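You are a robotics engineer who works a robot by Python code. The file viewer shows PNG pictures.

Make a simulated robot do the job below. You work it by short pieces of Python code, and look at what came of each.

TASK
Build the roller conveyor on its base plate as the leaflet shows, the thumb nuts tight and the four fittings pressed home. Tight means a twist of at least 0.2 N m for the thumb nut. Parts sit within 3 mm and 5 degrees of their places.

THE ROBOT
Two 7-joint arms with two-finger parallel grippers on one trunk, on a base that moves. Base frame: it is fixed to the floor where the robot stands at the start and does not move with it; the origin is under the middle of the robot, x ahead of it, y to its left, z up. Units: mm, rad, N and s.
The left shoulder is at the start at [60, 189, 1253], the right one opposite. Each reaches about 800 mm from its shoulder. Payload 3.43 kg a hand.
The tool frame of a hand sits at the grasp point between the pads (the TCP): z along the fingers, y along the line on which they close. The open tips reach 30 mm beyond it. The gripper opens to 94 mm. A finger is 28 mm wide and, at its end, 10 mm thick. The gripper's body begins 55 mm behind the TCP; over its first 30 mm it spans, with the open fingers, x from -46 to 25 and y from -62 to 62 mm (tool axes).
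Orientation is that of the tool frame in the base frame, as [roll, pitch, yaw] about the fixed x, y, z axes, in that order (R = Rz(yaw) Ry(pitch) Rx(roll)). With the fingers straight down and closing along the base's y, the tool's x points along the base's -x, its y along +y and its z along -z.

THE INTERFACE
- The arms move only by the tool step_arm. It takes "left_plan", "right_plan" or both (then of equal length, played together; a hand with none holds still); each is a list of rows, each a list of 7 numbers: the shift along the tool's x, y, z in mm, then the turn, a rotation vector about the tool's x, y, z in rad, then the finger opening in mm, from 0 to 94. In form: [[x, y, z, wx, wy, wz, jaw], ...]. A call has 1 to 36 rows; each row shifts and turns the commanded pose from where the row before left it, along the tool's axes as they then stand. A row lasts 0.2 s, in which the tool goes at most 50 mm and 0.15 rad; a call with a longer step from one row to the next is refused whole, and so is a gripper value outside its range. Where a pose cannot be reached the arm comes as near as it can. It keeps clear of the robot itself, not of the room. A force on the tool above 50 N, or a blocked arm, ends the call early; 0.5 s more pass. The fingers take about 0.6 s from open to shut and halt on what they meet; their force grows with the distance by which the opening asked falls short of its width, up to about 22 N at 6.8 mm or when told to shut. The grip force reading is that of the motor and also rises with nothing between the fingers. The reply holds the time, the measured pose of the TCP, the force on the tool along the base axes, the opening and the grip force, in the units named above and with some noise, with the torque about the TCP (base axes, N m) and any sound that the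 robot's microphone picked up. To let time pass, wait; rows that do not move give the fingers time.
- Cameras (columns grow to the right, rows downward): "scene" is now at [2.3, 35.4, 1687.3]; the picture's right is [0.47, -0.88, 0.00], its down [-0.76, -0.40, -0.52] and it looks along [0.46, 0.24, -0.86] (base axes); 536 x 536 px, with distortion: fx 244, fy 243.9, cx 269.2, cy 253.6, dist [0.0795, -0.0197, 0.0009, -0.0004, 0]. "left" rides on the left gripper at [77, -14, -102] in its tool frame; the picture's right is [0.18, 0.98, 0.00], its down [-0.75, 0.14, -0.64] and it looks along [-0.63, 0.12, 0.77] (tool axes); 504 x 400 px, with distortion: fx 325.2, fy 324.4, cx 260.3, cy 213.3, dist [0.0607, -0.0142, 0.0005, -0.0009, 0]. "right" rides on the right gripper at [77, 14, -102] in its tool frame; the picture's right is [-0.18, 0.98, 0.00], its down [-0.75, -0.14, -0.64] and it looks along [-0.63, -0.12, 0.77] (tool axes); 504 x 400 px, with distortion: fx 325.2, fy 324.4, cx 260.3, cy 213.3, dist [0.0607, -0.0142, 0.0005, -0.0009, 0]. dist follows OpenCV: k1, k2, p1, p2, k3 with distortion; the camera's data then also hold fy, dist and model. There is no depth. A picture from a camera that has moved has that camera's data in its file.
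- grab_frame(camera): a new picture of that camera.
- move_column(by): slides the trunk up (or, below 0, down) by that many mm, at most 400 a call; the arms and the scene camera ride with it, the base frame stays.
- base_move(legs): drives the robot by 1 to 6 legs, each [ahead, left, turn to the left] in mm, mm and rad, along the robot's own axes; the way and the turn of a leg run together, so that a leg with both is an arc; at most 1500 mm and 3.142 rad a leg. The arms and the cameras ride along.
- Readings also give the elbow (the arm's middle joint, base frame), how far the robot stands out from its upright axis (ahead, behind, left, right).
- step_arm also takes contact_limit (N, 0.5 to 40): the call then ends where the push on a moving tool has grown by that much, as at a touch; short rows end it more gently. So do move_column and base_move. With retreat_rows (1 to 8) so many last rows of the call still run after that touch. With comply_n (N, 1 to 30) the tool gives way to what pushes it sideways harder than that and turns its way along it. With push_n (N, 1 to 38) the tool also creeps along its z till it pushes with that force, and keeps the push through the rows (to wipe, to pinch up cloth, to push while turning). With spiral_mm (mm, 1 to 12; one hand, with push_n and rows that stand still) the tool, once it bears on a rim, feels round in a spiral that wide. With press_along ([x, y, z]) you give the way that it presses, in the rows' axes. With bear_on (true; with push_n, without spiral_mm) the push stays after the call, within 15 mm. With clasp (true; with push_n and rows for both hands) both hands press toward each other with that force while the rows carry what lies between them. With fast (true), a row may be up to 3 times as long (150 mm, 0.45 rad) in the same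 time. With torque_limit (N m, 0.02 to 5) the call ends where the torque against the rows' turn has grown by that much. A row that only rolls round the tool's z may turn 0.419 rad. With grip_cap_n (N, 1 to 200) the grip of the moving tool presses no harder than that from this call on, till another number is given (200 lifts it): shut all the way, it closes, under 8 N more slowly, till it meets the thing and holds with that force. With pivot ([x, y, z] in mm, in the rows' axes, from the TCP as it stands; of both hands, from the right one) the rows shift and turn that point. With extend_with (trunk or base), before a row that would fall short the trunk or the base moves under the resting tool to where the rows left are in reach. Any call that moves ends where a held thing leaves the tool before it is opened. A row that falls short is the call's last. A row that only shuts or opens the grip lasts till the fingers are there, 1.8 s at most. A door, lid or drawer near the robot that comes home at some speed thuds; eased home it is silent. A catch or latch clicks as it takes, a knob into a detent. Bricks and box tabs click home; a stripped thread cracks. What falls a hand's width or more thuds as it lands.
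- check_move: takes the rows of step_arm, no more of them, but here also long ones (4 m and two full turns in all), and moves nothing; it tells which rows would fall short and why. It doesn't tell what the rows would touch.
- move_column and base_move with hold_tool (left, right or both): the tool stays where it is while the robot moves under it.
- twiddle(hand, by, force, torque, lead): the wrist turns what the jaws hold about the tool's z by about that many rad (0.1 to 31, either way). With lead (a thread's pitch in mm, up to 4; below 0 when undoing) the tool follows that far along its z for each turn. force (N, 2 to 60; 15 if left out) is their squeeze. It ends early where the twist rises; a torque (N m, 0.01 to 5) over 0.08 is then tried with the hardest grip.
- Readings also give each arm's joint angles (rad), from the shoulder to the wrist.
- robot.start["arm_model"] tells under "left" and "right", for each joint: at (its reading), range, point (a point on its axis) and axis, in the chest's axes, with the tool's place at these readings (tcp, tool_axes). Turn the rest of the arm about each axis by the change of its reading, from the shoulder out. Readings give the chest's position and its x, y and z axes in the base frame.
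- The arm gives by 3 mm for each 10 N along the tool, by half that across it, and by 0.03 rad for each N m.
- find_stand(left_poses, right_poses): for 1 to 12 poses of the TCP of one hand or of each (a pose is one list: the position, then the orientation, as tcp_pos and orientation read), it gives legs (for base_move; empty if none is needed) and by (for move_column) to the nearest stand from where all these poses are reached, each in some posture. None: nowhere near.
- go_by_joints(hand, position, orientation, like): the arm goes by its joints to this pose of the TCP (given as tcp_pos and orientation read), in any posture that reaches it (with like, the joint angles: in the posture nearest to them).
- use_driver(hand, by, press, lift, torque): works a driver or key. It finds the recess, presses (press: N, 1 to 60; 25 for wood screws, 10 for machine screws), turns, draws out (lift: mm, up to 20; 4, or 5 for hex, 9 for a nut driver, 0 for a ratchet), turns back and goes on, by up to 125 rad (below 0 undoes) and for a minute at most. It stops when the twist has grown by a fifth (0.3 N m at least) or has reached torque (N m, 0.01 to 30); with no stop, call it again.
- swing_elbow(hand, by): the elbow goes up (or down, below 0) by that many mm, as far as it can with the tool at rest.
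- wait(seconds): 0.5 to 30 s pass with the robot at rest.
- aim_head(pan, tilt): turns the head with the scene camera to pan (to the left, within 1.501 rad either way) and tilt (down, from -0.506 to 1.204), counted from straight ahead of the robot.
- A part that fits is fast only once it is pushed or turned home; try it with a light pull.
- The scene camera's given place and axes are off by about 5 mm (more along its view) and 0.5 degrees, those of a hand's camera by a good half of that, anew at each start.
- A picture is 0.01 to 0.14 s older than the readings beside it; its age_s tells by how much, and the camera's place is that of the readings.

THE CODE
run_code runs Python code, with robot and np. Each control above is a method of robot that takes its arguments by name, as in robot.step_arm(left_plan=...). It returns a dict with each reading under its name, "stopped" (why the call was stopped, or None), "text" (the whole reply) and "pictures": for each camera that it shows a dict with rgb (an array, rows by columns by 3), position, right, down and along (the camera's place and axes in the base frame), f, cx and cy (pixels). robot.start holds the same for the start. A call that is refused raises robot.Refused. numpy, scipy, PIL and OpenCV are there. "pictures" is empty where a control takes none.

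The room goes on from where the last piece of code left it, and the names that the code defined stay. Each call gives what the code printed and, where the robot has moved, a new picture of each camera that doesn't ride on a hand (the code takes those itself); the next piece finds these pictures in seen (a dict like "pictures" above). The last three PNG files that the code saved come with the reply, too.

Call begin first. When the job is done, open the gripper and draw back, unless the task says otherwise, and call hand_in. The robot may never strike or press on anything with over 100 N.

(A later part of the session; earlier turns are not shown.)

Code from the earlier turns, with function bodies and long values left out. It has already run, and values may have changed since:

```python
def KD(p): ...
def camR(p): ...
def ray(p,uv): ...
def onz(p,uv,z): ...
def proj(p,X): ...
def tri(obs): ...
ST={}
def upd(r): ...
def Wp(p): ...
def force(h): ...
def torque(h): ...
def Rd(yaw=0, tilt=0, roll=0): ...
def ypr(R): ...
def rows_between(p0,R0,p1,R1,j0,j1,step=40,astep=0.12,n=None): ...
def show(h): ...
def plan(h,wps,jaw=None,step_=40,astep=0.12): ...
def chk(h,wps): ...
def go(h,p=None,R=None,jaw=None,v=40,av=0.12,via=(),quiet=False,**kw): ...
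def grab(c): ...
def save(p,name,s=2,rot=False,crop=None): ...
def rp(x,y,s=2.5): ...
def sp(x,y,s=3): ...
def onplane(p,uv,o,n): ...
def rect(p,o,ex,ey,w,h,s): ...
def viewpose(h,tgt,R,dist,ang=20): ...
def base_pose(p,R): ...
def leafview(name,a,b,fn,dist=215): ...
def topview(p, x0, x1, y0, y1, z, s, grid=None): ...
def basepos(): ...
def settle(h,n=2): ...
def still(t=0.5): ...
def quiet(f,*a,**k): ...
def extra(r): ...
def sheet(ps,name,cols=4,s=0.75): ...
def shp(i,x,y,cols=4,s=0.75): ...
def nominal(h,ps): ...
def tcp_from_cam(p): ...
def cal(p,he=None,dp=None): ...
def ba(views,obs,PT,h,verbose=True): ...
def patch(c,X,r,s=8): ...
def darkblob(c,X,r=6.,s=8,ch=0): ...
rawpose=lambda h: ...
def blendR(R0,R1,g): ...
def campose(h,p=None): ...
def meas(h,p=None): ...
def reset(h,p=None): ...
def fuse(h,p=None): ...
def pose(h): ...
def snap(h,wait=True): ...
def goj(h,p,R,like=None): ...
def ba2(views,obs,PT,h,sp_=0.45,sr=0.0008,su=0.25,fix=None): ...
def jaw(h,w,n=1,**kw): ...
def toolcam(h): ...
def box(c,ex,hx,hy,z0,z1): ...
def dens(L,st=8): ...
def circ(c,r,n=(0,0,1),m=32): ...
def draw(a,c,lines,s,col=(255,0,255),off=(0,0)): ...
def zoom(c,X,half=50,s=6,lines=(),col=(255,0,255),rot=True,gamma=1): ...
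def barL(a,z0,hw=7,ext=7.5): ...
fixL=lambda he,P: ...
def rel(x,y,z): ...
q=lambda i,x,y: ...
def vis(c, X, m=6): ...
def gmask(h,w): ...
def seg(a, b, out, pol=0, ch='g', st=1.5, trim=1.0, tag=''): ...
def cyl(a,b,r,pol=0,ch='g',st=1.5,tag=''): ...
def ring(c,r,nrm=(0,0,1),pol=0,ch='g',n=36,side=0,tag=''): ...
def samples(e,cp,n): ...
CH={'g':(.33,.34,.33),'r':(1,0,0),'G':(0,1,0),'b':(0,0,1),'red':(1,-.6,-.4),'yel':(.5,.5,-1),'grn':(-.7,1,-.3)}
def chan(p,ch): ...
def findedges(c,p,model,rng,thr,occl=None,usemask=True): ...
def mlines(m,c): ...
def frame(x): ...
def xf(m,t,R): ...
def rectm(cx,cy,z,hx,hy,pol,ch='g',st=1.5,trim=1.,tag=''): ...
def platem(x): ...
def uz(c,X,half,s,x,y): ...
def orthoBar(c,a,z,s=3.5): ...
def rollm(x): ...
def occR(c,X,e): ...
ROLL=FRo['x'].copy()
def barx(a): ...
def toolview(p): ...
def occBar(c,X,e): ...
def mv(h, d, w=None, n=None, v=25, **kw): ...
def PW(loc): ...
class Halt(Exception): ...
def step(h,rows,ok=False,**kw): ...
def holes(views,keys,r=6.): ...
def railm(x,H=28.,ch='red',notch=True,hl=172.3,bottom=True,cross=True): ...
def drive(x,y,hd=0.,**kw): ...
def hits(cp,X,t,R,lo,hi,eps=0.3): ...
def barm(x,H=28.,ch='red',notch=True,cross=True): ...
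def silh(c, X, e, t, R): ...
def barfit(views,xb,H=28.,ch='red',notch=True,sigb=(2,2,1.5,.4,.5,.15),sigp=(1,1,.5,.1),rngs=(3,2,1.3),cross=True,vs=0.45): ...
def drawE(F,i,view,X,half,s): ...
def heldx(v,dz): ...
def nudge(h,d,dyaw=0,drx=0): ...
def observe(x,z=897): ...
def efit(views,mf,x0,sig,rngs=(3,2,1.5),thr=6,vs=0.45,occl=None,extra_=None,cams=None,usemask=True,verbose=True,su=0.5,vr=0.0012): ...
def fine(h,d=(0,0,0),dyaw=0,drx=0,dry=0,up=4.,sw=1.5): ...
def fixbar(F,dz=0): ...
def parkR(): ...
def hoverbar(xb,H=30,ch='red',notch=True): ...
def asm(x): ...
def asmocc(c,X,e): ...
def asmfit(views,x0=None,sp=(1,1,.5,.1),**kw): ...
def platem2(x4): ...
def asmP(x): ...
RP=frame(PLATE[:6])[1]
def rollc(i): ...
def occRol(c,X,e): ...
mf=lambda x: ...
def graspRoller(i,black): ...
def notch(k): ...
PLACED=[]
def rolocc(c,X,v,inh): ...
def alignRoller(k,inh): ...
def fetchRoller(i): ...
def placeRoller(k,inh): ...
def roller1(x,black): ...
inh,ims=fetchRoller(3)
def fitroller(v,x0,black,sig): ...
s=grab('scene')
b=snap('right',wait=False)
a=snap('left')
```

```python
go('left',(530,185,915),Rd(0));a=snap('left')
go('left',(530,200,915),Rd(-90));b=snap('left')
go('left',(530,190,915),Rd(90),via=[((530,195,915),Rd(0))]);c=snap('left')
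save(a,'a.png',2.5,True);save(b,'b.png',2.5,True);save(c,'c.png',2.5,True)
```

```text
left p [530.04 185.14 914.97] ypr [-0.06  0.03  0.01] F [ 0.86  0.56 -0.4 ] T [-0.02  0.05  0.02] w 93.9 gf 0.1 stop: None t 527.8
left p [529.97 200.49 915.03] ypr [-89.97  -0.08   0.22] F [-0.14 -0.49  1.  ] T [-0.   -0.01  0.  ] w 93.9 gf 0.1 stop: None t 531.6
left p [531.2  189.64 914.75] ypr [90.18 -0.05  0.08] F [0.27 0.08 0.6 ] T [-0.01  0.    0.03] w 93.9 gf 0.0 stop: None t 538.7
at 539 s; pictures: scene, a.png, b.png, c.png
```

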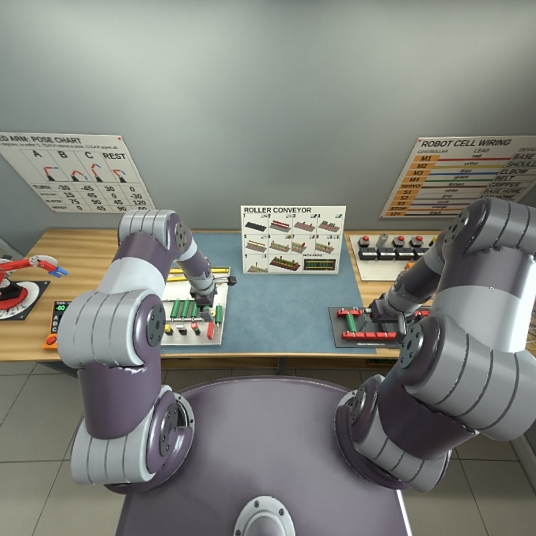

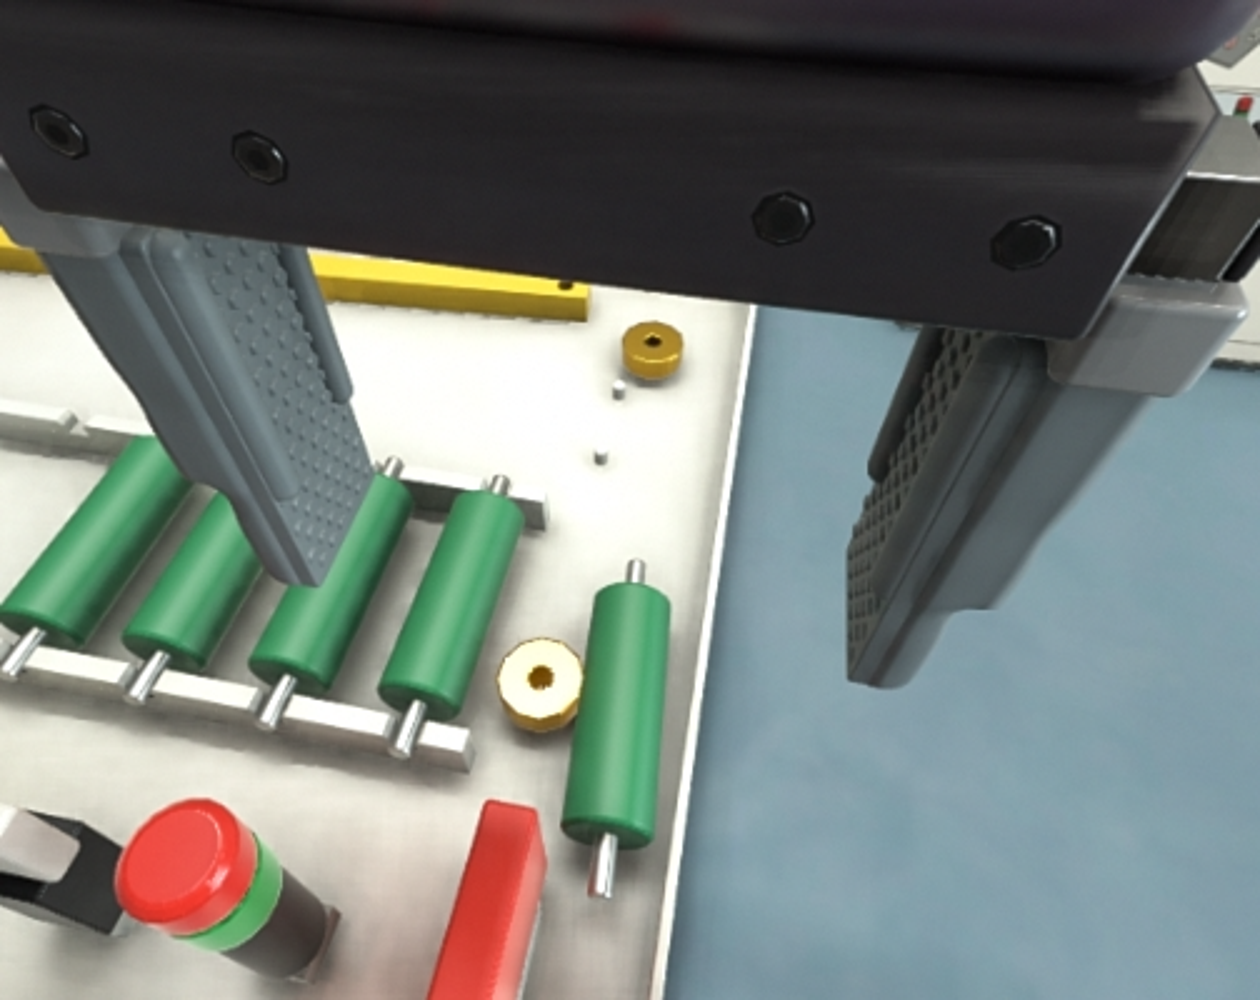

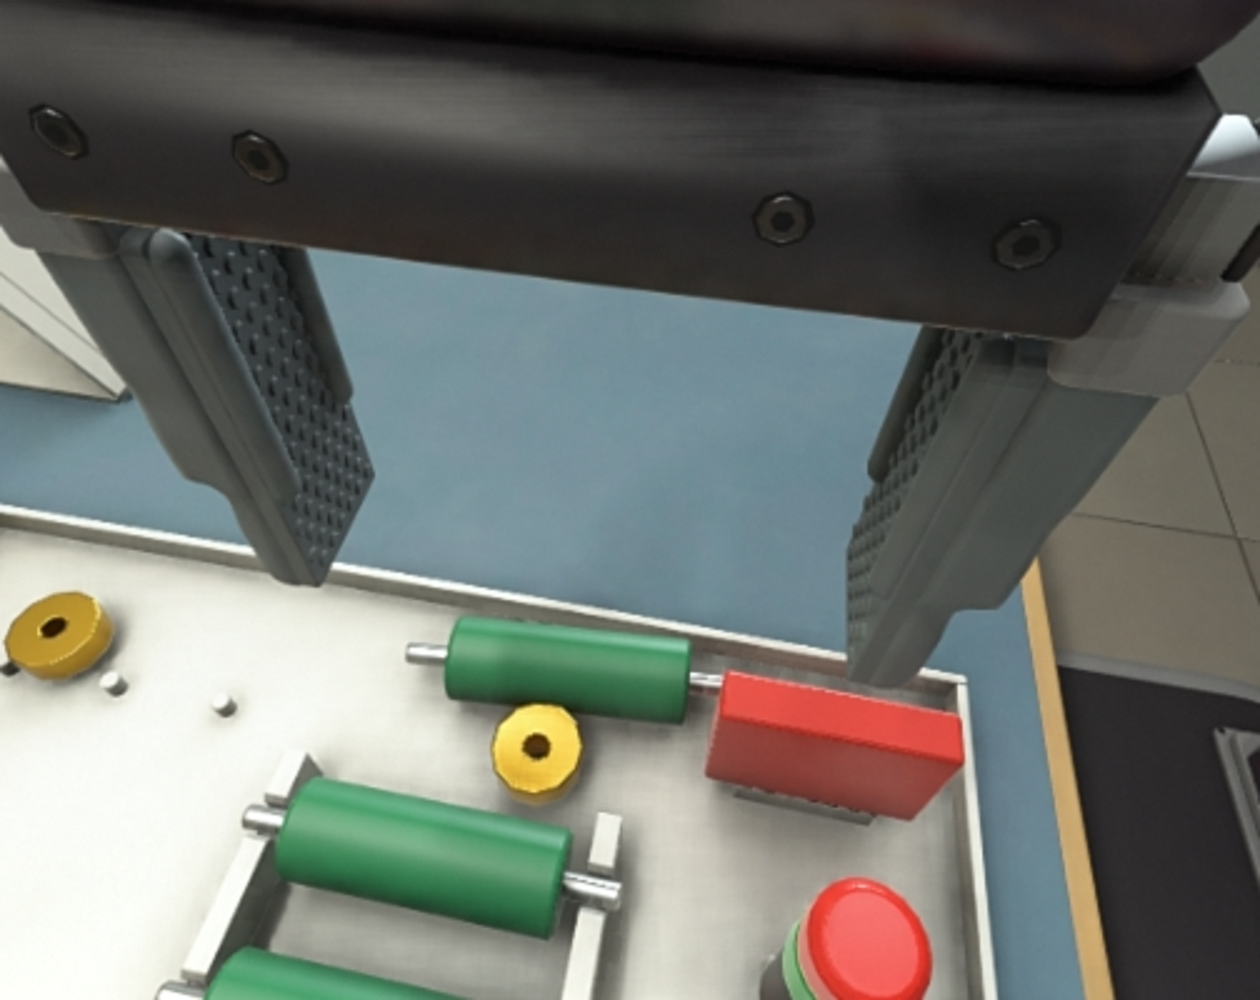

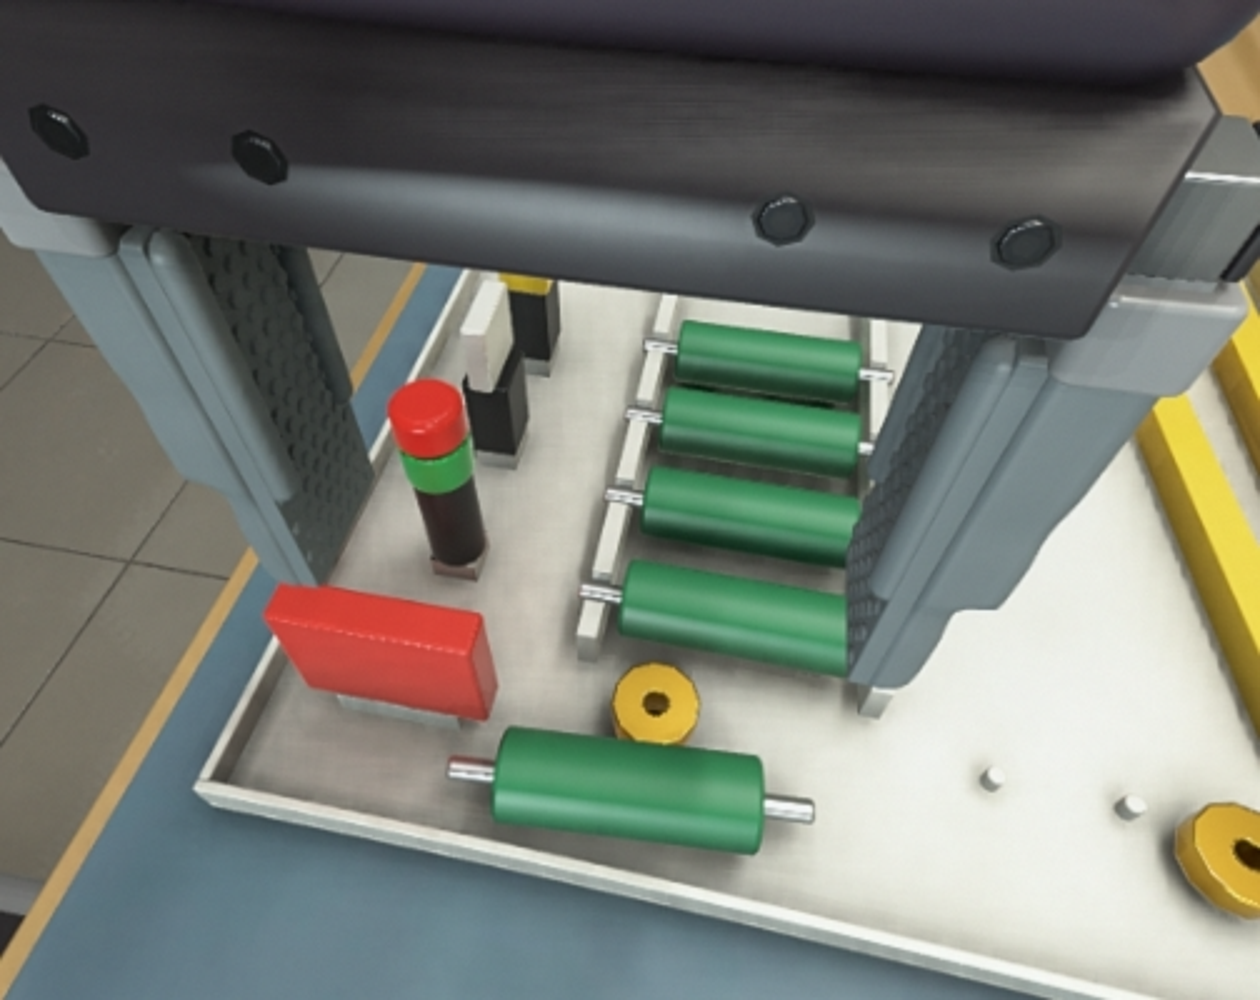

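```python
ca,cb,cc=cal(a),cal(b),cal(c);TRv=[a,b,c]
print('lamp top',tri([(ca,rp(180,860)),(cb,rp(868,942)),(cc,rp(428,403))]))
print('stop far/right',tri([(ca,rp(537,810)),(cb,rp(725,671)),(cc,rp(474,650))]))
print('stop far/left',tri([(ca,rp(486,801)),(cb,rp(721,717)),(cc,rp(481,613))]))
print('stop near/right',tri([(cb,rp(961,715)),(cc,rp(266,615))]))
print('nut',tri([(ca,rp(540,677)),(cb,rp(537,746)),(cc,rp(656,703))]))
print('rim corner',tri([(cb,rp(965,677)),(cc,rp(196,790))]))
e1=tri([(ca,rp(637,563)),(cb,rp(407,653)),(cc,rp(813,811))]);e2=tri([(ca,rp(600,890)),(cc,rp(450,767))]);print(e1,e2)
m=(e1[0]+e2[0])/2;d=e1[0]-e2[0]
mf=lambda x:roller1(x,False)
F=efit(TRv,mf,np.r_[m,np.degrees(np.arctan2(d[1],d[0])),0],[2,2,2,2,.5],occl=occRol,rngs=(4,2,1.5));F['mf']=mf;XR=F['x'].copy()
sheet([drawE(F,i,None,XR[:3],(80,70),3) for i in range(3)],'a.png',3,1)
```

```text
lamp top (array([474.15, 247.14, 859.05]), [array([0.7, 0.9]), array([ 1.4, -0.1]), array([ 1.3, -0.5])])
stop far/right (array([500.47, 191.57, 834.38]), [array([1.3, 0.9]), array([1.1, 0.1]), array([ 1.8, -1. ])])
stop far/left (array([499.86, 202.48, 833.8 ]), [array([ 0.9, -0.2]), array([0.4, 0.5]), array([ 0.2, -0.4])])
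stop near/right (array([447.11, 191.96, 834.4 ]), [array([ 1.5, -0.3]), array([1.4, 0.2])])
nut (array([545.84, 204.1 , 796.58]), [array([ 0.2, -0.4]), array([0.6, 0.3]), array([0.3, 0.1])])
rim corner (array([430.12, 159.58, 793.14]), [array([ 0.9, -0.2]), array([1.1, 0.1])])
(array([590.07, 183.84, 795.34]), [array([ 0.7, -0.2]), array([0.1, 0.5]), array([-0.1, -0.4])]) (array([495.51, 176.08, 798.01]), [array([-0.4, -0.4]), array([-0.4,  0.4])])
fit [541.93 180.12 796.07   4.3   -0.15] sd [0.28 0.28 0.35 0.1  0.29] n [98, 84, 102] mad 0.189 inl 0.86
at 539 s; pictures: a.png
```

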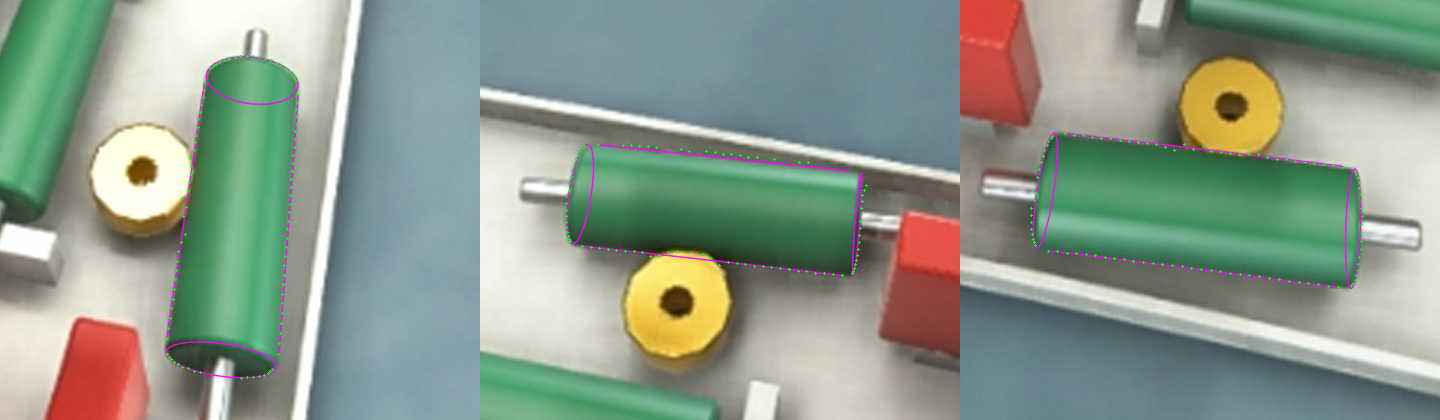

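```python
yaw=XR[3];Rg=Rd(90+yaw);ax=np.array([np.cos(np.radians(yaw)),np.sin(np.radians(yaw)),0]);lat=np.cross([0,0,1.],ax)
tg=XR[:3]-5*lat
go('left',tg+[0,0,75],Rg,jaw=76)
v=snap('left');F=fitroller(v,XR,False,[2,2,.3,.4,.1]);d=F['x'][:3]-5*lat-v['tcpc'][0];print(d)
mv('left',[d[0],d[1],-5]);r=mv('left',[0,0,d[2]+5+33.8],v=3,contact_limit=2.5);show('left')
v=snap('left');save(v,'a.png',2,True)
```

```text
left p [542.06 175.28 870.55] ypr [94.31  0.07  0.04] F [-1.12  0.02 -0.4 ] T [-0.02  0.    0.  ] w 75.9 gf 0.1 stop: None t 540.0
fit [542.32 180.06 795.99   4.37  -0.15] sd [0.07 0.11 0.21 0.15 0.1 ] n [102] mad 0.235 inl 0.92
[  0.78  -0.04 -74.57]
left p [542.7  175.18 830.  ] ypr [94.24  0.08  0.11] F [ 0.09 -0.05 -0.1 ] T [-0.01  0.05 -0.03] w 75.9 gf 0.2 stop: None t 543.9
at 544 s; pictures: scene, a.png
```

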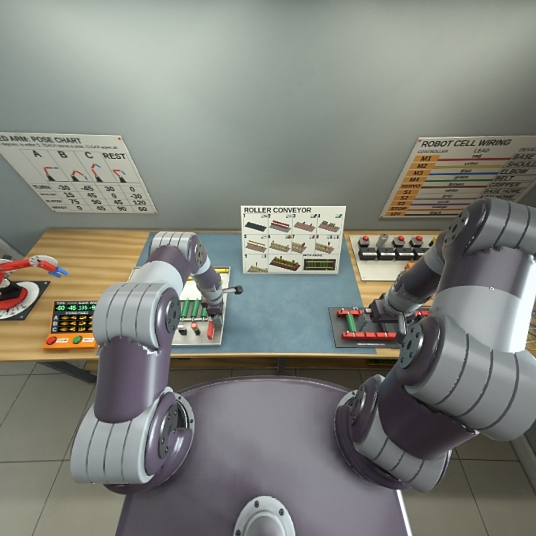

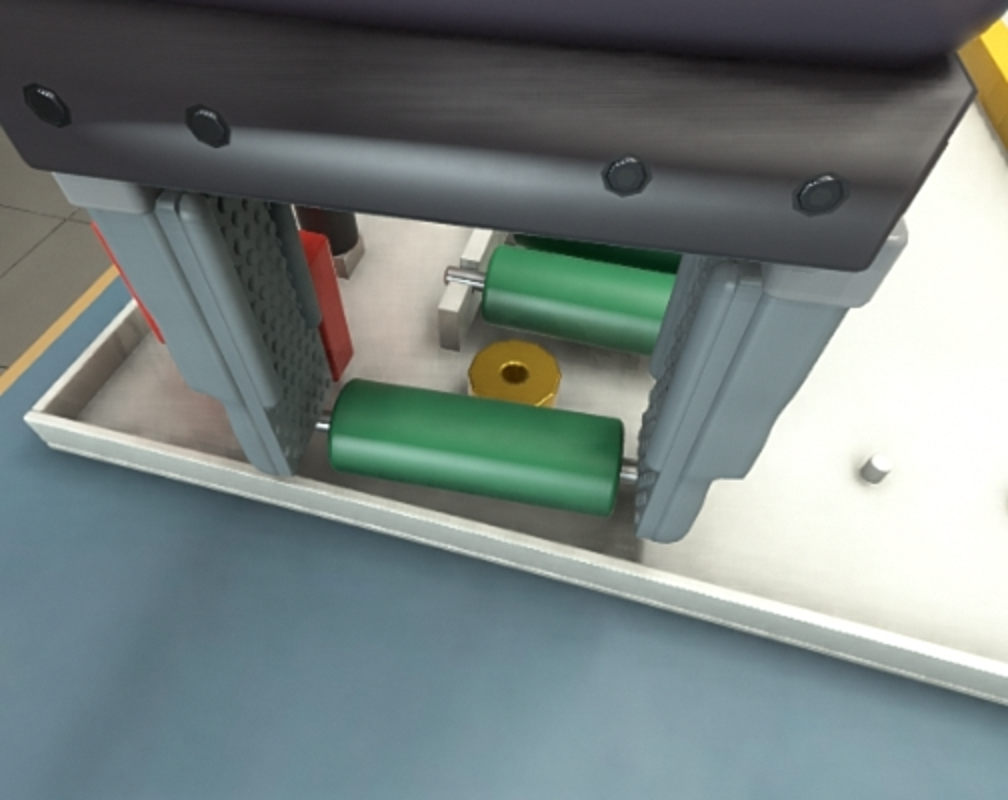

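```python
jaw('left',0);still();show('left');assert 64<ST['left_gripper_width']<70
mv('left',[0,-1,22],v=4);v=snap('left');show('left')
go('left',(545,90,852),Rd(90),v=8)
r=mv('left',[0,0,-30],v=2,contact_limit=2.5);show('left')
w=snap('left');sheet([v,w],'a.png',2,1.5)
```

```text
left p [542.7  175.18 830.  ] ypr [94.24  0.08  0.11] F [ 0.53 -0.28 -0.1 ] T [ 0.02 -0.02  0.  ] w 67.3 gf 21.7 stop: None t 546.0
left p [542.61 174.02 852.  ] ypr [94.23 -0.05  0.16] F [-0.18 -0.13 -0.7 ] T [-0.02 -0.02 -0.01] w 67.3 gf 21.8 stop: None t 548.2
left p [545.03  89.92 852.12] ypr [90.05 -0.05  0.02] F [-0.1 -0.4 -1.2] T [ 0.02  0.01 -0.04] w 67.3 gf 21.9 stop: None t 550.9
  >> stopped in row 14 (left hand): the force on the tool changed by as much as was asked; the commanded pose now lies on the row's line, as far along as the tool got
left p [545.38  89.97 827.01] ypr [90.25 -0.14 -0.03] F [-0.05 -0.09 -0.5 ] T [ 0.02 -0.    0.  ] w 67.3 gf 21.9 stop: stopped in row 14 (left hand): the force on the tool changed by as much as was asked; the commanded pose now lies on the row's line, as far along as the tool got t 554.2
at 555 s; pictures: scene, a.png
```

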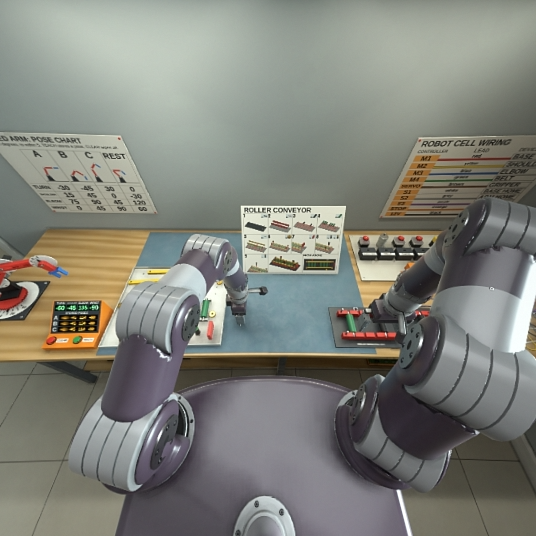

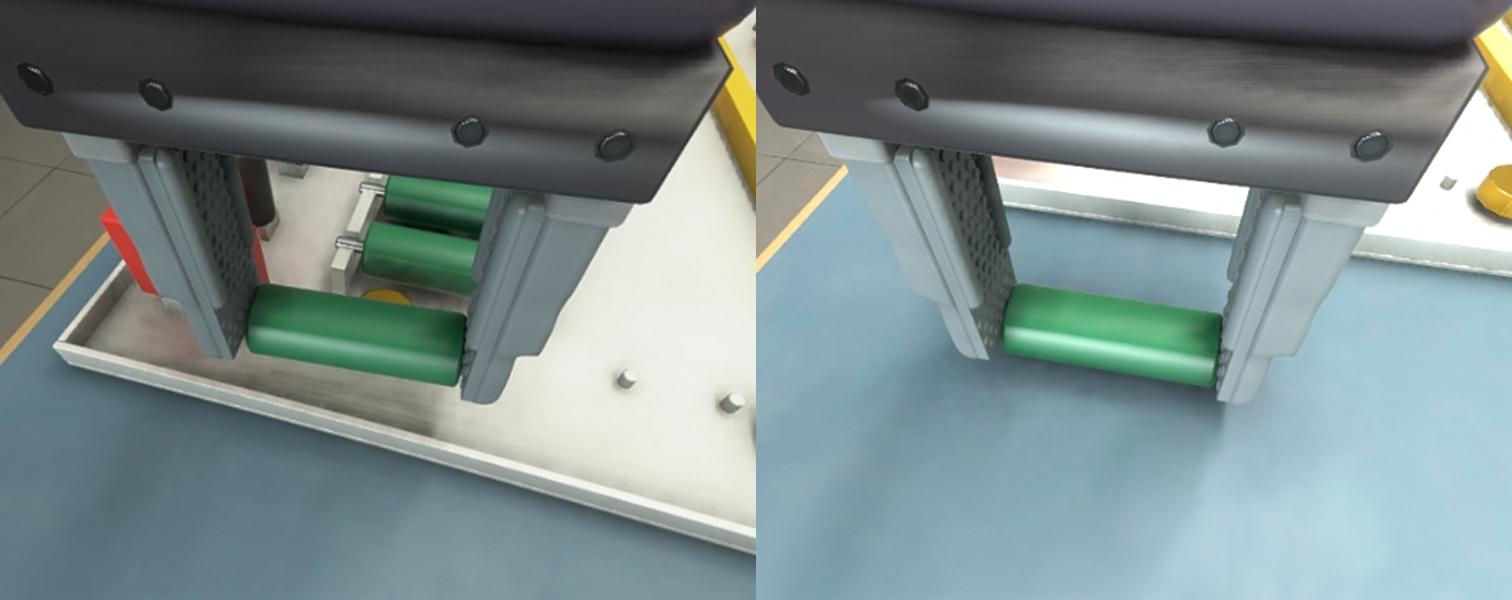

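```python
jaw('left',78);mv('left',[0,0,30],v=6)
c0=np.array([545.3,95,793.2])
go('left',c0+[0,0,55],Rd(0),jaw=50,via=[(c0+[0,0,70],Rd(45))])
v=snap('left');F=fitroller(v,np.r_[c0,0,0],False,[2,4,.3,2,.1]);save(drawE(F,0,None,(252,140),(150,135),3),'a.png',1)
```

```text
left p [545.89  95.55 848.57] ypr [ 0.03 -0.19  0.14] F [0.27 0.31 0.  ] T [ 0.   -0.01  0.01] w 50.1 gf 0.0 stop: None t 559.8
fit [545.36  94.88 793.18   0.93   0.  ] sd [0.13 0.07 0.21 0.14 0.1 ] n [68] mad 0.151 inl 0.9
at 560 s; pictures: scene, a.png
```

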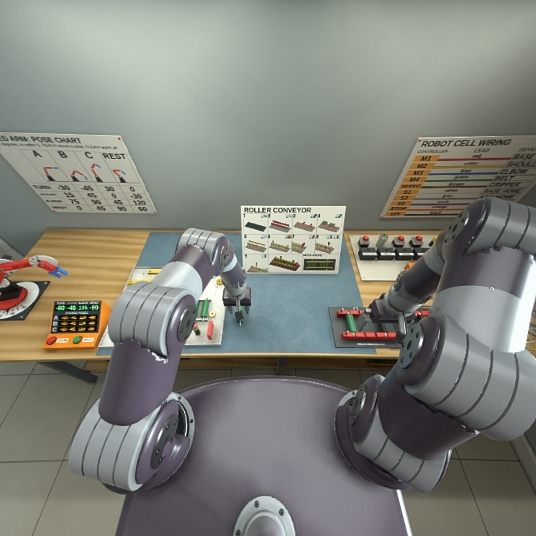

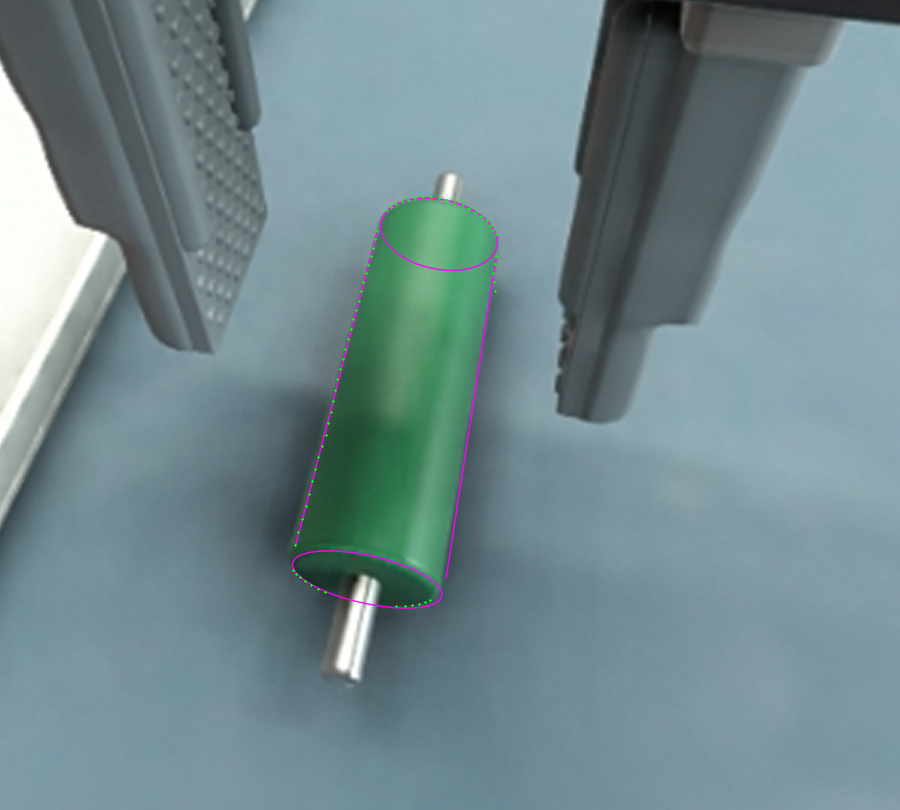

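```python
CH['rb']=(.5,0,.5)
def roller1(x,black):
    pc=(-1,'g') if black else(-1,'rb');r=12.0
    m=[cyl((-31,0,0),(31,0,0),r,*pc,st=2,tag=('body',))]
    for s in(1,-1): m+=[ring((s*33.6,0,0),r-.2,(s,0,0),*pc,n=48,tag=('end',s))]
    return xf(m,*frame([x[0],x[1],x[2],x[3],0,x[4]]))
def graspRoller(i,black,c0=None,dz=22):
    if c0 is None: c0=np.r_[rollc(i),ROLL[4],0]
    v=snap('left');F=fitroller(v,c0,black,[2,2,.2,.4,.1]);d=F['x'][:3]-v['tcpc'][0];print('roller - tcp',d)
    assert np.abs(d[:2]).max()<3
    mv('left',[d[0],d[1],-3]);r=mv('left',[0,0,d[2]+3+dz],v=4,contact_limit=3)
    if r['stopped']: show('left');raise Halt('touch')
    jaw('left',0);still();show('left');assert 21<ST['left_gripper_width']<25.5
    mv('left',[0,0,10],v=4);mv('left',[0,0,22],v=8);v=snap('left');show('left')
    t,R=v['tcpc'];F2=fitroller(v,np.r_[t+R@[0,0,dz],ypr(R)[0],0],black,[2,.3,.5,.1,.5])
    inh=R.T@(F2['x'][:3]-t);print('in hand',inh,'pitch',F2['x'][4])
    return inh,[drawE(F,0,None,(252,140),(100,135),2),drawE(F2,0,None,(252,140),(100,135),2)]
inh,ims=graspRoller(None,False,F['x']);sheet(ims,'b.png',2,1.2)
```

```text
fit [545.39  94.9  793.16   0.93   0.  ] sd [0.11 0.06 0.16 0.13 0.1 ] n [69] mad 0.161 inl 0.93
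roller - tcp [ -0.52  -0.7  -55.42]
left p [545.5   94.55 814.82] ypr [ 0.19 -0.25  0.2 ] F [-0.26  0.59 -0.6 ] T [-0.01  0.   -0.02] w 22.6 gf 22.3 stop: None t 564.9
left p [545.18  94.74 846.57] ypr [-0.02 -0.14  0.06] F [-0.45  0.01 -0.6 ] T [0.01 0.03 0.02] w 22.6 gf 22.1 stop: None t 567.4
fit [545.47  94.79 824.36  -0.07  -0.1 ] sd [0.16 0.1  0.3  0.09 0.35] n [34] mad 0.115 inl 0.94
in hand [-0.39  0.01 22.2 ] pitch -0.09966448174859965
at 567 s; pictures: scene, b.png
```

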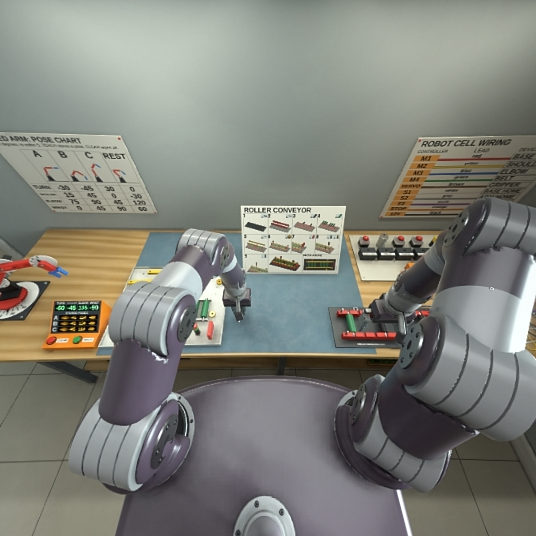

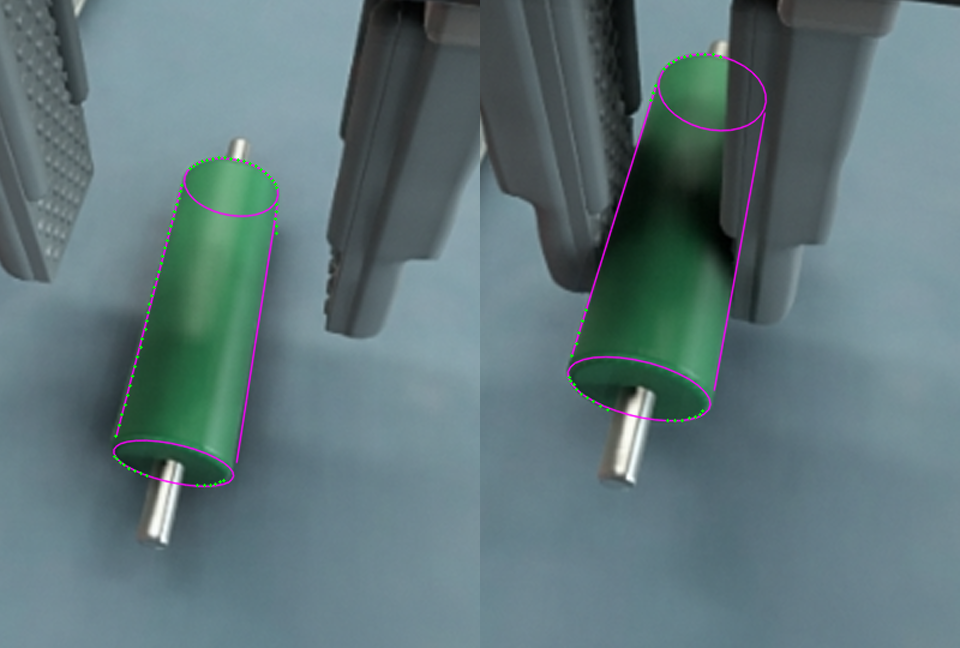

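```python
def placeRoller(k,inh):
    n=notch(k);b=basepos();p=pose('left')[0]
    assert p[1]-b[1]>215
    drive(60,-405)
    p=pose('left')[0];go('left',(497,p[1],888),RP@Rd(0),via=[((p[0],p[1],888),Rd(0))],v=15,quiet=True)
    if n[1]<-440: drive(60,float(np.clip(n[1]-20,-490,-400)))
    tg=n+[inh[0],0,inh[2]+17]
    go('left',tg,RP@Rd(0),via=[((tg[0],tg[1],888),RP@Rd(0))],v=18,quiet=True)
    assert 21<ST['left_gripper_width']<25.5
    e,dyaw,F=alignRoller(k,inh);assert np.abs(e[:2]).max()<3.5
    mv('left',[e[0],e[1],e[2]+14]);e,dyaw,F=alignRoller(k,inh)
    if np.abs(e[:2]).max()>0.9:
        fine('left',[e[0],e[1],0],dyaw,up=3);e,dyaw,F=alignRoller(k,inh)
    assert np.abs(e[:2]).max()<1.2
    mv('left',[e[0]*.7,e[1]*.7,-1])
    r=mv('left',[0,0,e[2]+1-10],v=1.5,contact_limit=3);still();show('left')
    e,dyaw,F=alignRoller(k,inh);im=drawE(F,0,None,(252,140),(150,135),2)
    if not 6.4<e[2]<9.5: save(im,'a.png',1.5);raise Halt('depth')
    jaw('left',28);r=mv('left',[0,0,26],v=6);mv('left',[0,0,45],v=20);PLACED.append(k)
    return snap('left')
drive(95,-140,hold_tool='left');show('left')
a=placeRoller(2,inh);save(a,'a.png',2,True)
```

```text
base [  96.77 -143.69] 0.06 None 571.5
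left p [545.3  92.7 846. ] ypr [-0.04 -0.07  0.  ] F [-1.18 -0.74  0.8 ] T [-0.01 -0.    0.02] w 22.6 gf 21.7 stop: None t 571.5
base [  60.19 -407.45] -0.06 None 574.4
fit [ 497.15 -451.95  788.79    0.2     0.31   -0.65    0.08   -0.02   -0.55   -0.37    0.04   -0.01] sd [0.08 0.09 0.11 0.02 0.08 0.1  0.05 0.01 0.06 0.09 0.05 0.01] n [231] mad 0.114 inl 0.98
notch - roller [  0.2    0.7  -17.22] dyaw -0.06
fit [ 497.03 -451.72  788.68    0.15    0.25   -0.66    0.07   -0.03   -0.56   -0.38    0.05   -0.01] sd [0.08 0.1  0.11 0.02 0.08 0.1  0.05 0.01 0.06 0.09 0.05 0.01] n [222] mad 0.144 inl 0.97
notch - roller [  0.31   0.51 -14.29] dyaw -0.08
  >> stopped in row 15 (left hand): the force on the tool changed by as much as was asked; the commanded pose now lies on the row's line, as far along as the tool got
left p [ 495.8  -358.31  834.92] ypr [ 0.01 -0.1   0.25] F [ 0.67 -0.24 -0.2 ] T [-0.01  0.    0.  ] w 22.6 gf 21.9 stop: None t 584.9
fit [ 496.26 -453.48  788.99    0.18    0.29   -0.66    0.08   -0.02   -0.47   -0.21    0.07   -0.02] sd [0.08 0.12 0.09 0.02 0.09 0.11 0.05 0.01 0.07 0.11 0.05 0.01] n [199] mad 0.144 inl 0.95
notch - roller [-0.27 -0.92  6.87] dyaw -0.15
at 589 s; pictures: scene, a.png
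```

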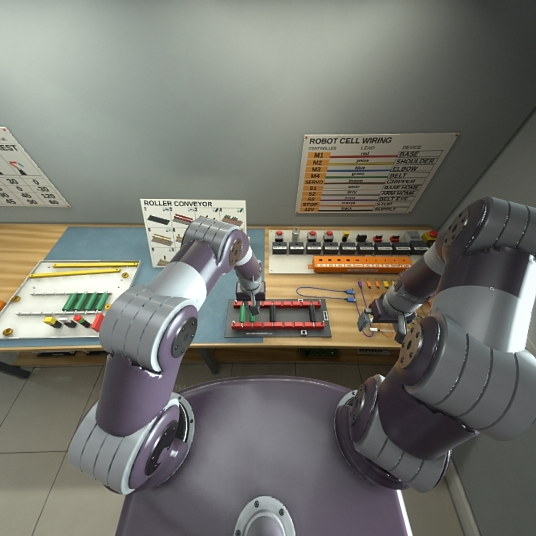

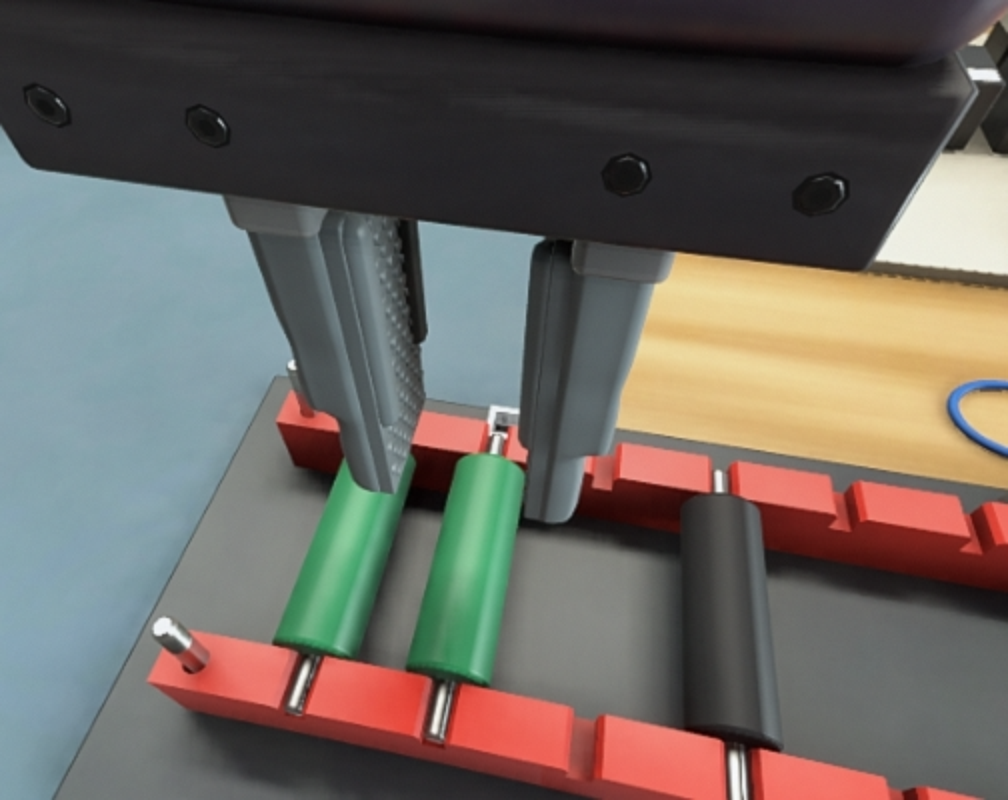

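```python
def fetchRoller(i):
    black=i<2;c0=rollc(i)
    go('left',rel(450,170,915),Rd(0),jaw=28,quiet=True)
    drive(100,c0[1]-245)
    go('left',c0+[0,0,48],Rd(ROLL[4]),via=[(c0+[0,0,115],Rd(ROLL[4]))],quiet=True)
    inh,ims=graspRoller(i,black)
    p=pose('left')[0];go('left',(588,p[1],857),Rd(0),v=10,quiet=True)
    return inh,ims
inh,ims=fetchRoller(4)
a=placeRoller(3,inh);save(a,'a.png',2,True);sheet(ims,'b.png',2,1)
```

```text
(pose re-synced)
base [ 99.92 102.09] 0.34 None 594.0
fit [564.96 348.6  797.92  -0.12  -0.01] sd [0.14 0.07 0.2  0.17 0.1 ] n [47] mad 0.298 inl 0.66
roller - tcp [ -2.98  -0.32 -46.7 ]
left p [563.06 348.4  820.67] ypr [-0.45  0.12  0.1 ] F [0.59 0.26 1.2 ] T [-0.01 -0.    0.03] w 22.8 gf 22.1 stop: None t 598.9
left p [563.02 348.2  852.47] ypr [-0.5   0.13  0.13] F [-0.6  -0.93 -0.1 ] T [ 0.02 -0.02 -0.04] w 22.8 gf 21.6 stop: None t 601.5
fit [566.83 347.88 830.06  -0.48   0.11] sd [0.16 0.08 0.29 0.09 0.36] n [37] mad 0.153 inl 0.95
in hand [-3.75  0.02 22.31] pitch 0.11058378125156546
base [  51.45 -407.93] -0.52 None 606.0
fit [ 496.87 -452.23  788.19    0.15    0.12   -0.33    0.09   -0.02   -0.62   -0.03    0.07   -0.01] sd [0.11 0.12 0.12 0.02 0.1  0.11 0.05 0.01 0.1  0.12 0.05 0.01] n [250] mad 0.191 inl 0.95
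notch - roller [ -0.94   0.51 -18.23] dyaw -0.06
fit [ 496.88 -451.9   788.73    0.15    0.19   -0.31    0.1    -0.02   -0.65   -0.09    0.07   -0.01] sd [0.11 0.11 0.11 0.02 0.1  0.11 0.05 0.01 0.1  0.11 0.05 0.01] n [241] mad 0.163 inl 0.95
notch - roller [ -0.61   0.41 -13.44] dyaw 0.01
  >> stopped in row 11 (left hand): the force on the tool changed by as much as was asked; the commanded pose now lies on the row's line, as far along as the tool got
left p [ 493.97 -396.27  840.11] ypr [-0.03  0.04  0.35] F [-0.32 -0.17 -0.4 ] T [0.01 0.03 0.01] w 22.8 gf 21.5 stop: None t 616.6
fit [ 498.03 -452.9   788.9     0.17    0.2    -0.41    0.09   -0.02   -0.72   -0.1     0.06   -0.01] sd [0.11 0.12 0.11 0.02 0.1  0.11 0.05 0.01 0.1  0.12 0.05 0.01] n [182] mad 0.117 inl 0.99
notch - roller [-0.14 -0.25  1.44] dyaw -0.01
Traceback (most recent call last):
  File "code85", line 11, in <module>
    a=placeRoller(3,inh);save(a,'a.png',2,True);sheet(ims,'b.png',2,1)
  File "code84", line 19, in placeRoller
    if not 6.4<e[2]<9.5: save(im,'a.png',1.5);raise Halt('depth')
                                              ^^^^^^^^^^^^^^^^^^^
Halt: depth
at 617 s; pictures: scene, a.png
```

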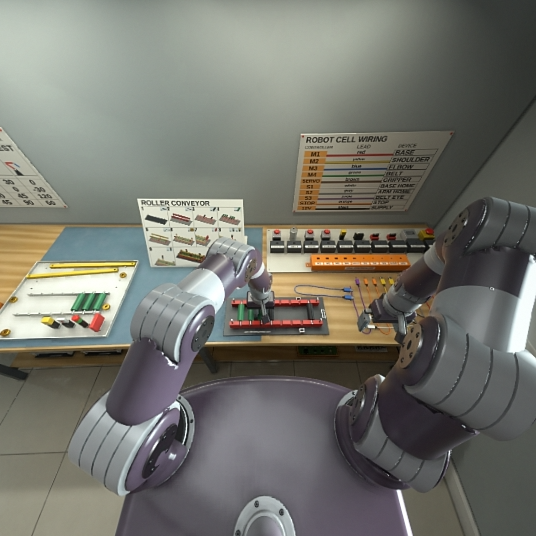

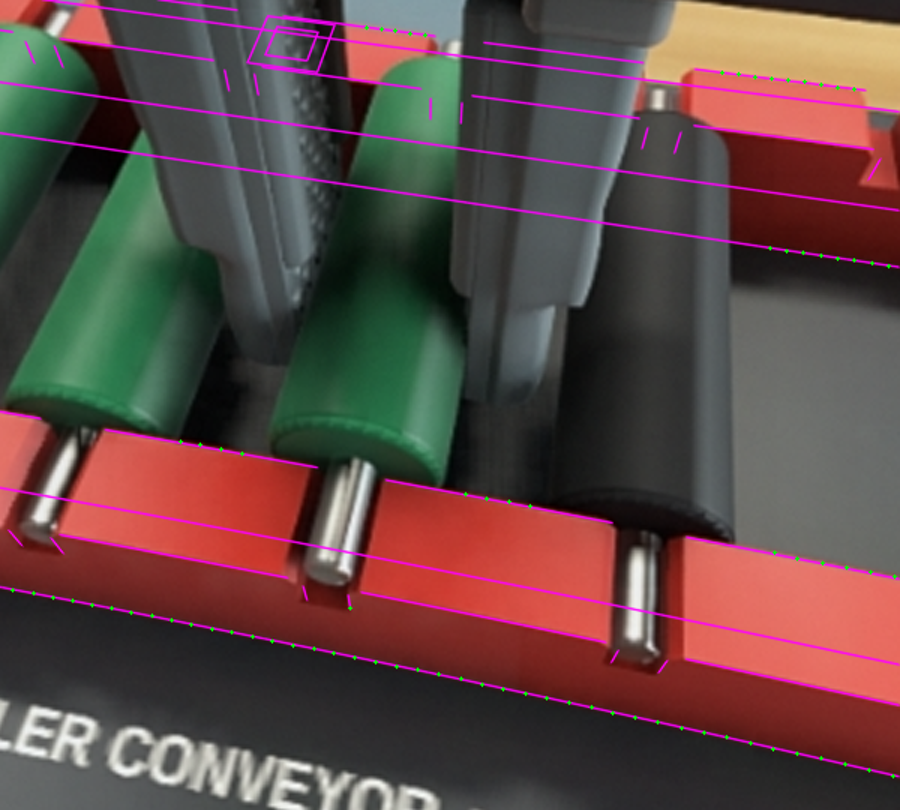

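```python
k=3
r=mv('left',[-0.1,-0.2,-8.5],v=1,contact_limit=4);still();show('left');print(ST['left_mean force'])
e,dyaw,F=alignRoller(k,inh);save(drawE(F,0,None,(252,140),(150,135),3),'a.png',1)
```

```text
>> stopped in row 9 (left hand): the force on the tool changed by as much as was asked; the commanded pose now lies on the row's line, as far along as the tool got
left p [ 492.91 -396.09  834.49] ypr [0.02 0.1  0.46] F [ 0.59  0.26 -0.2 ] T [ 0.02 -0.03  0.02] w 22.8 gf 22.3 stop: None t 620.0
[-0.37, -0.11, -0.22]
fit [ 497.03 -452.78  788.68    0.18    0.27   -0.58    0.08   -0.02   -0.55   -0.2     0.07   -0.01] sd [0.11 0.12 0.11 0.02 0.1  0.11 0.05 0.01 0.1  0.13 0.05 0.01] n [176] mad 0.099 inl 0.98
notch - roller [ 0.01 -0.48  6.85] dyaw -0.1
at 621 s; pictures: scene, a.png
```

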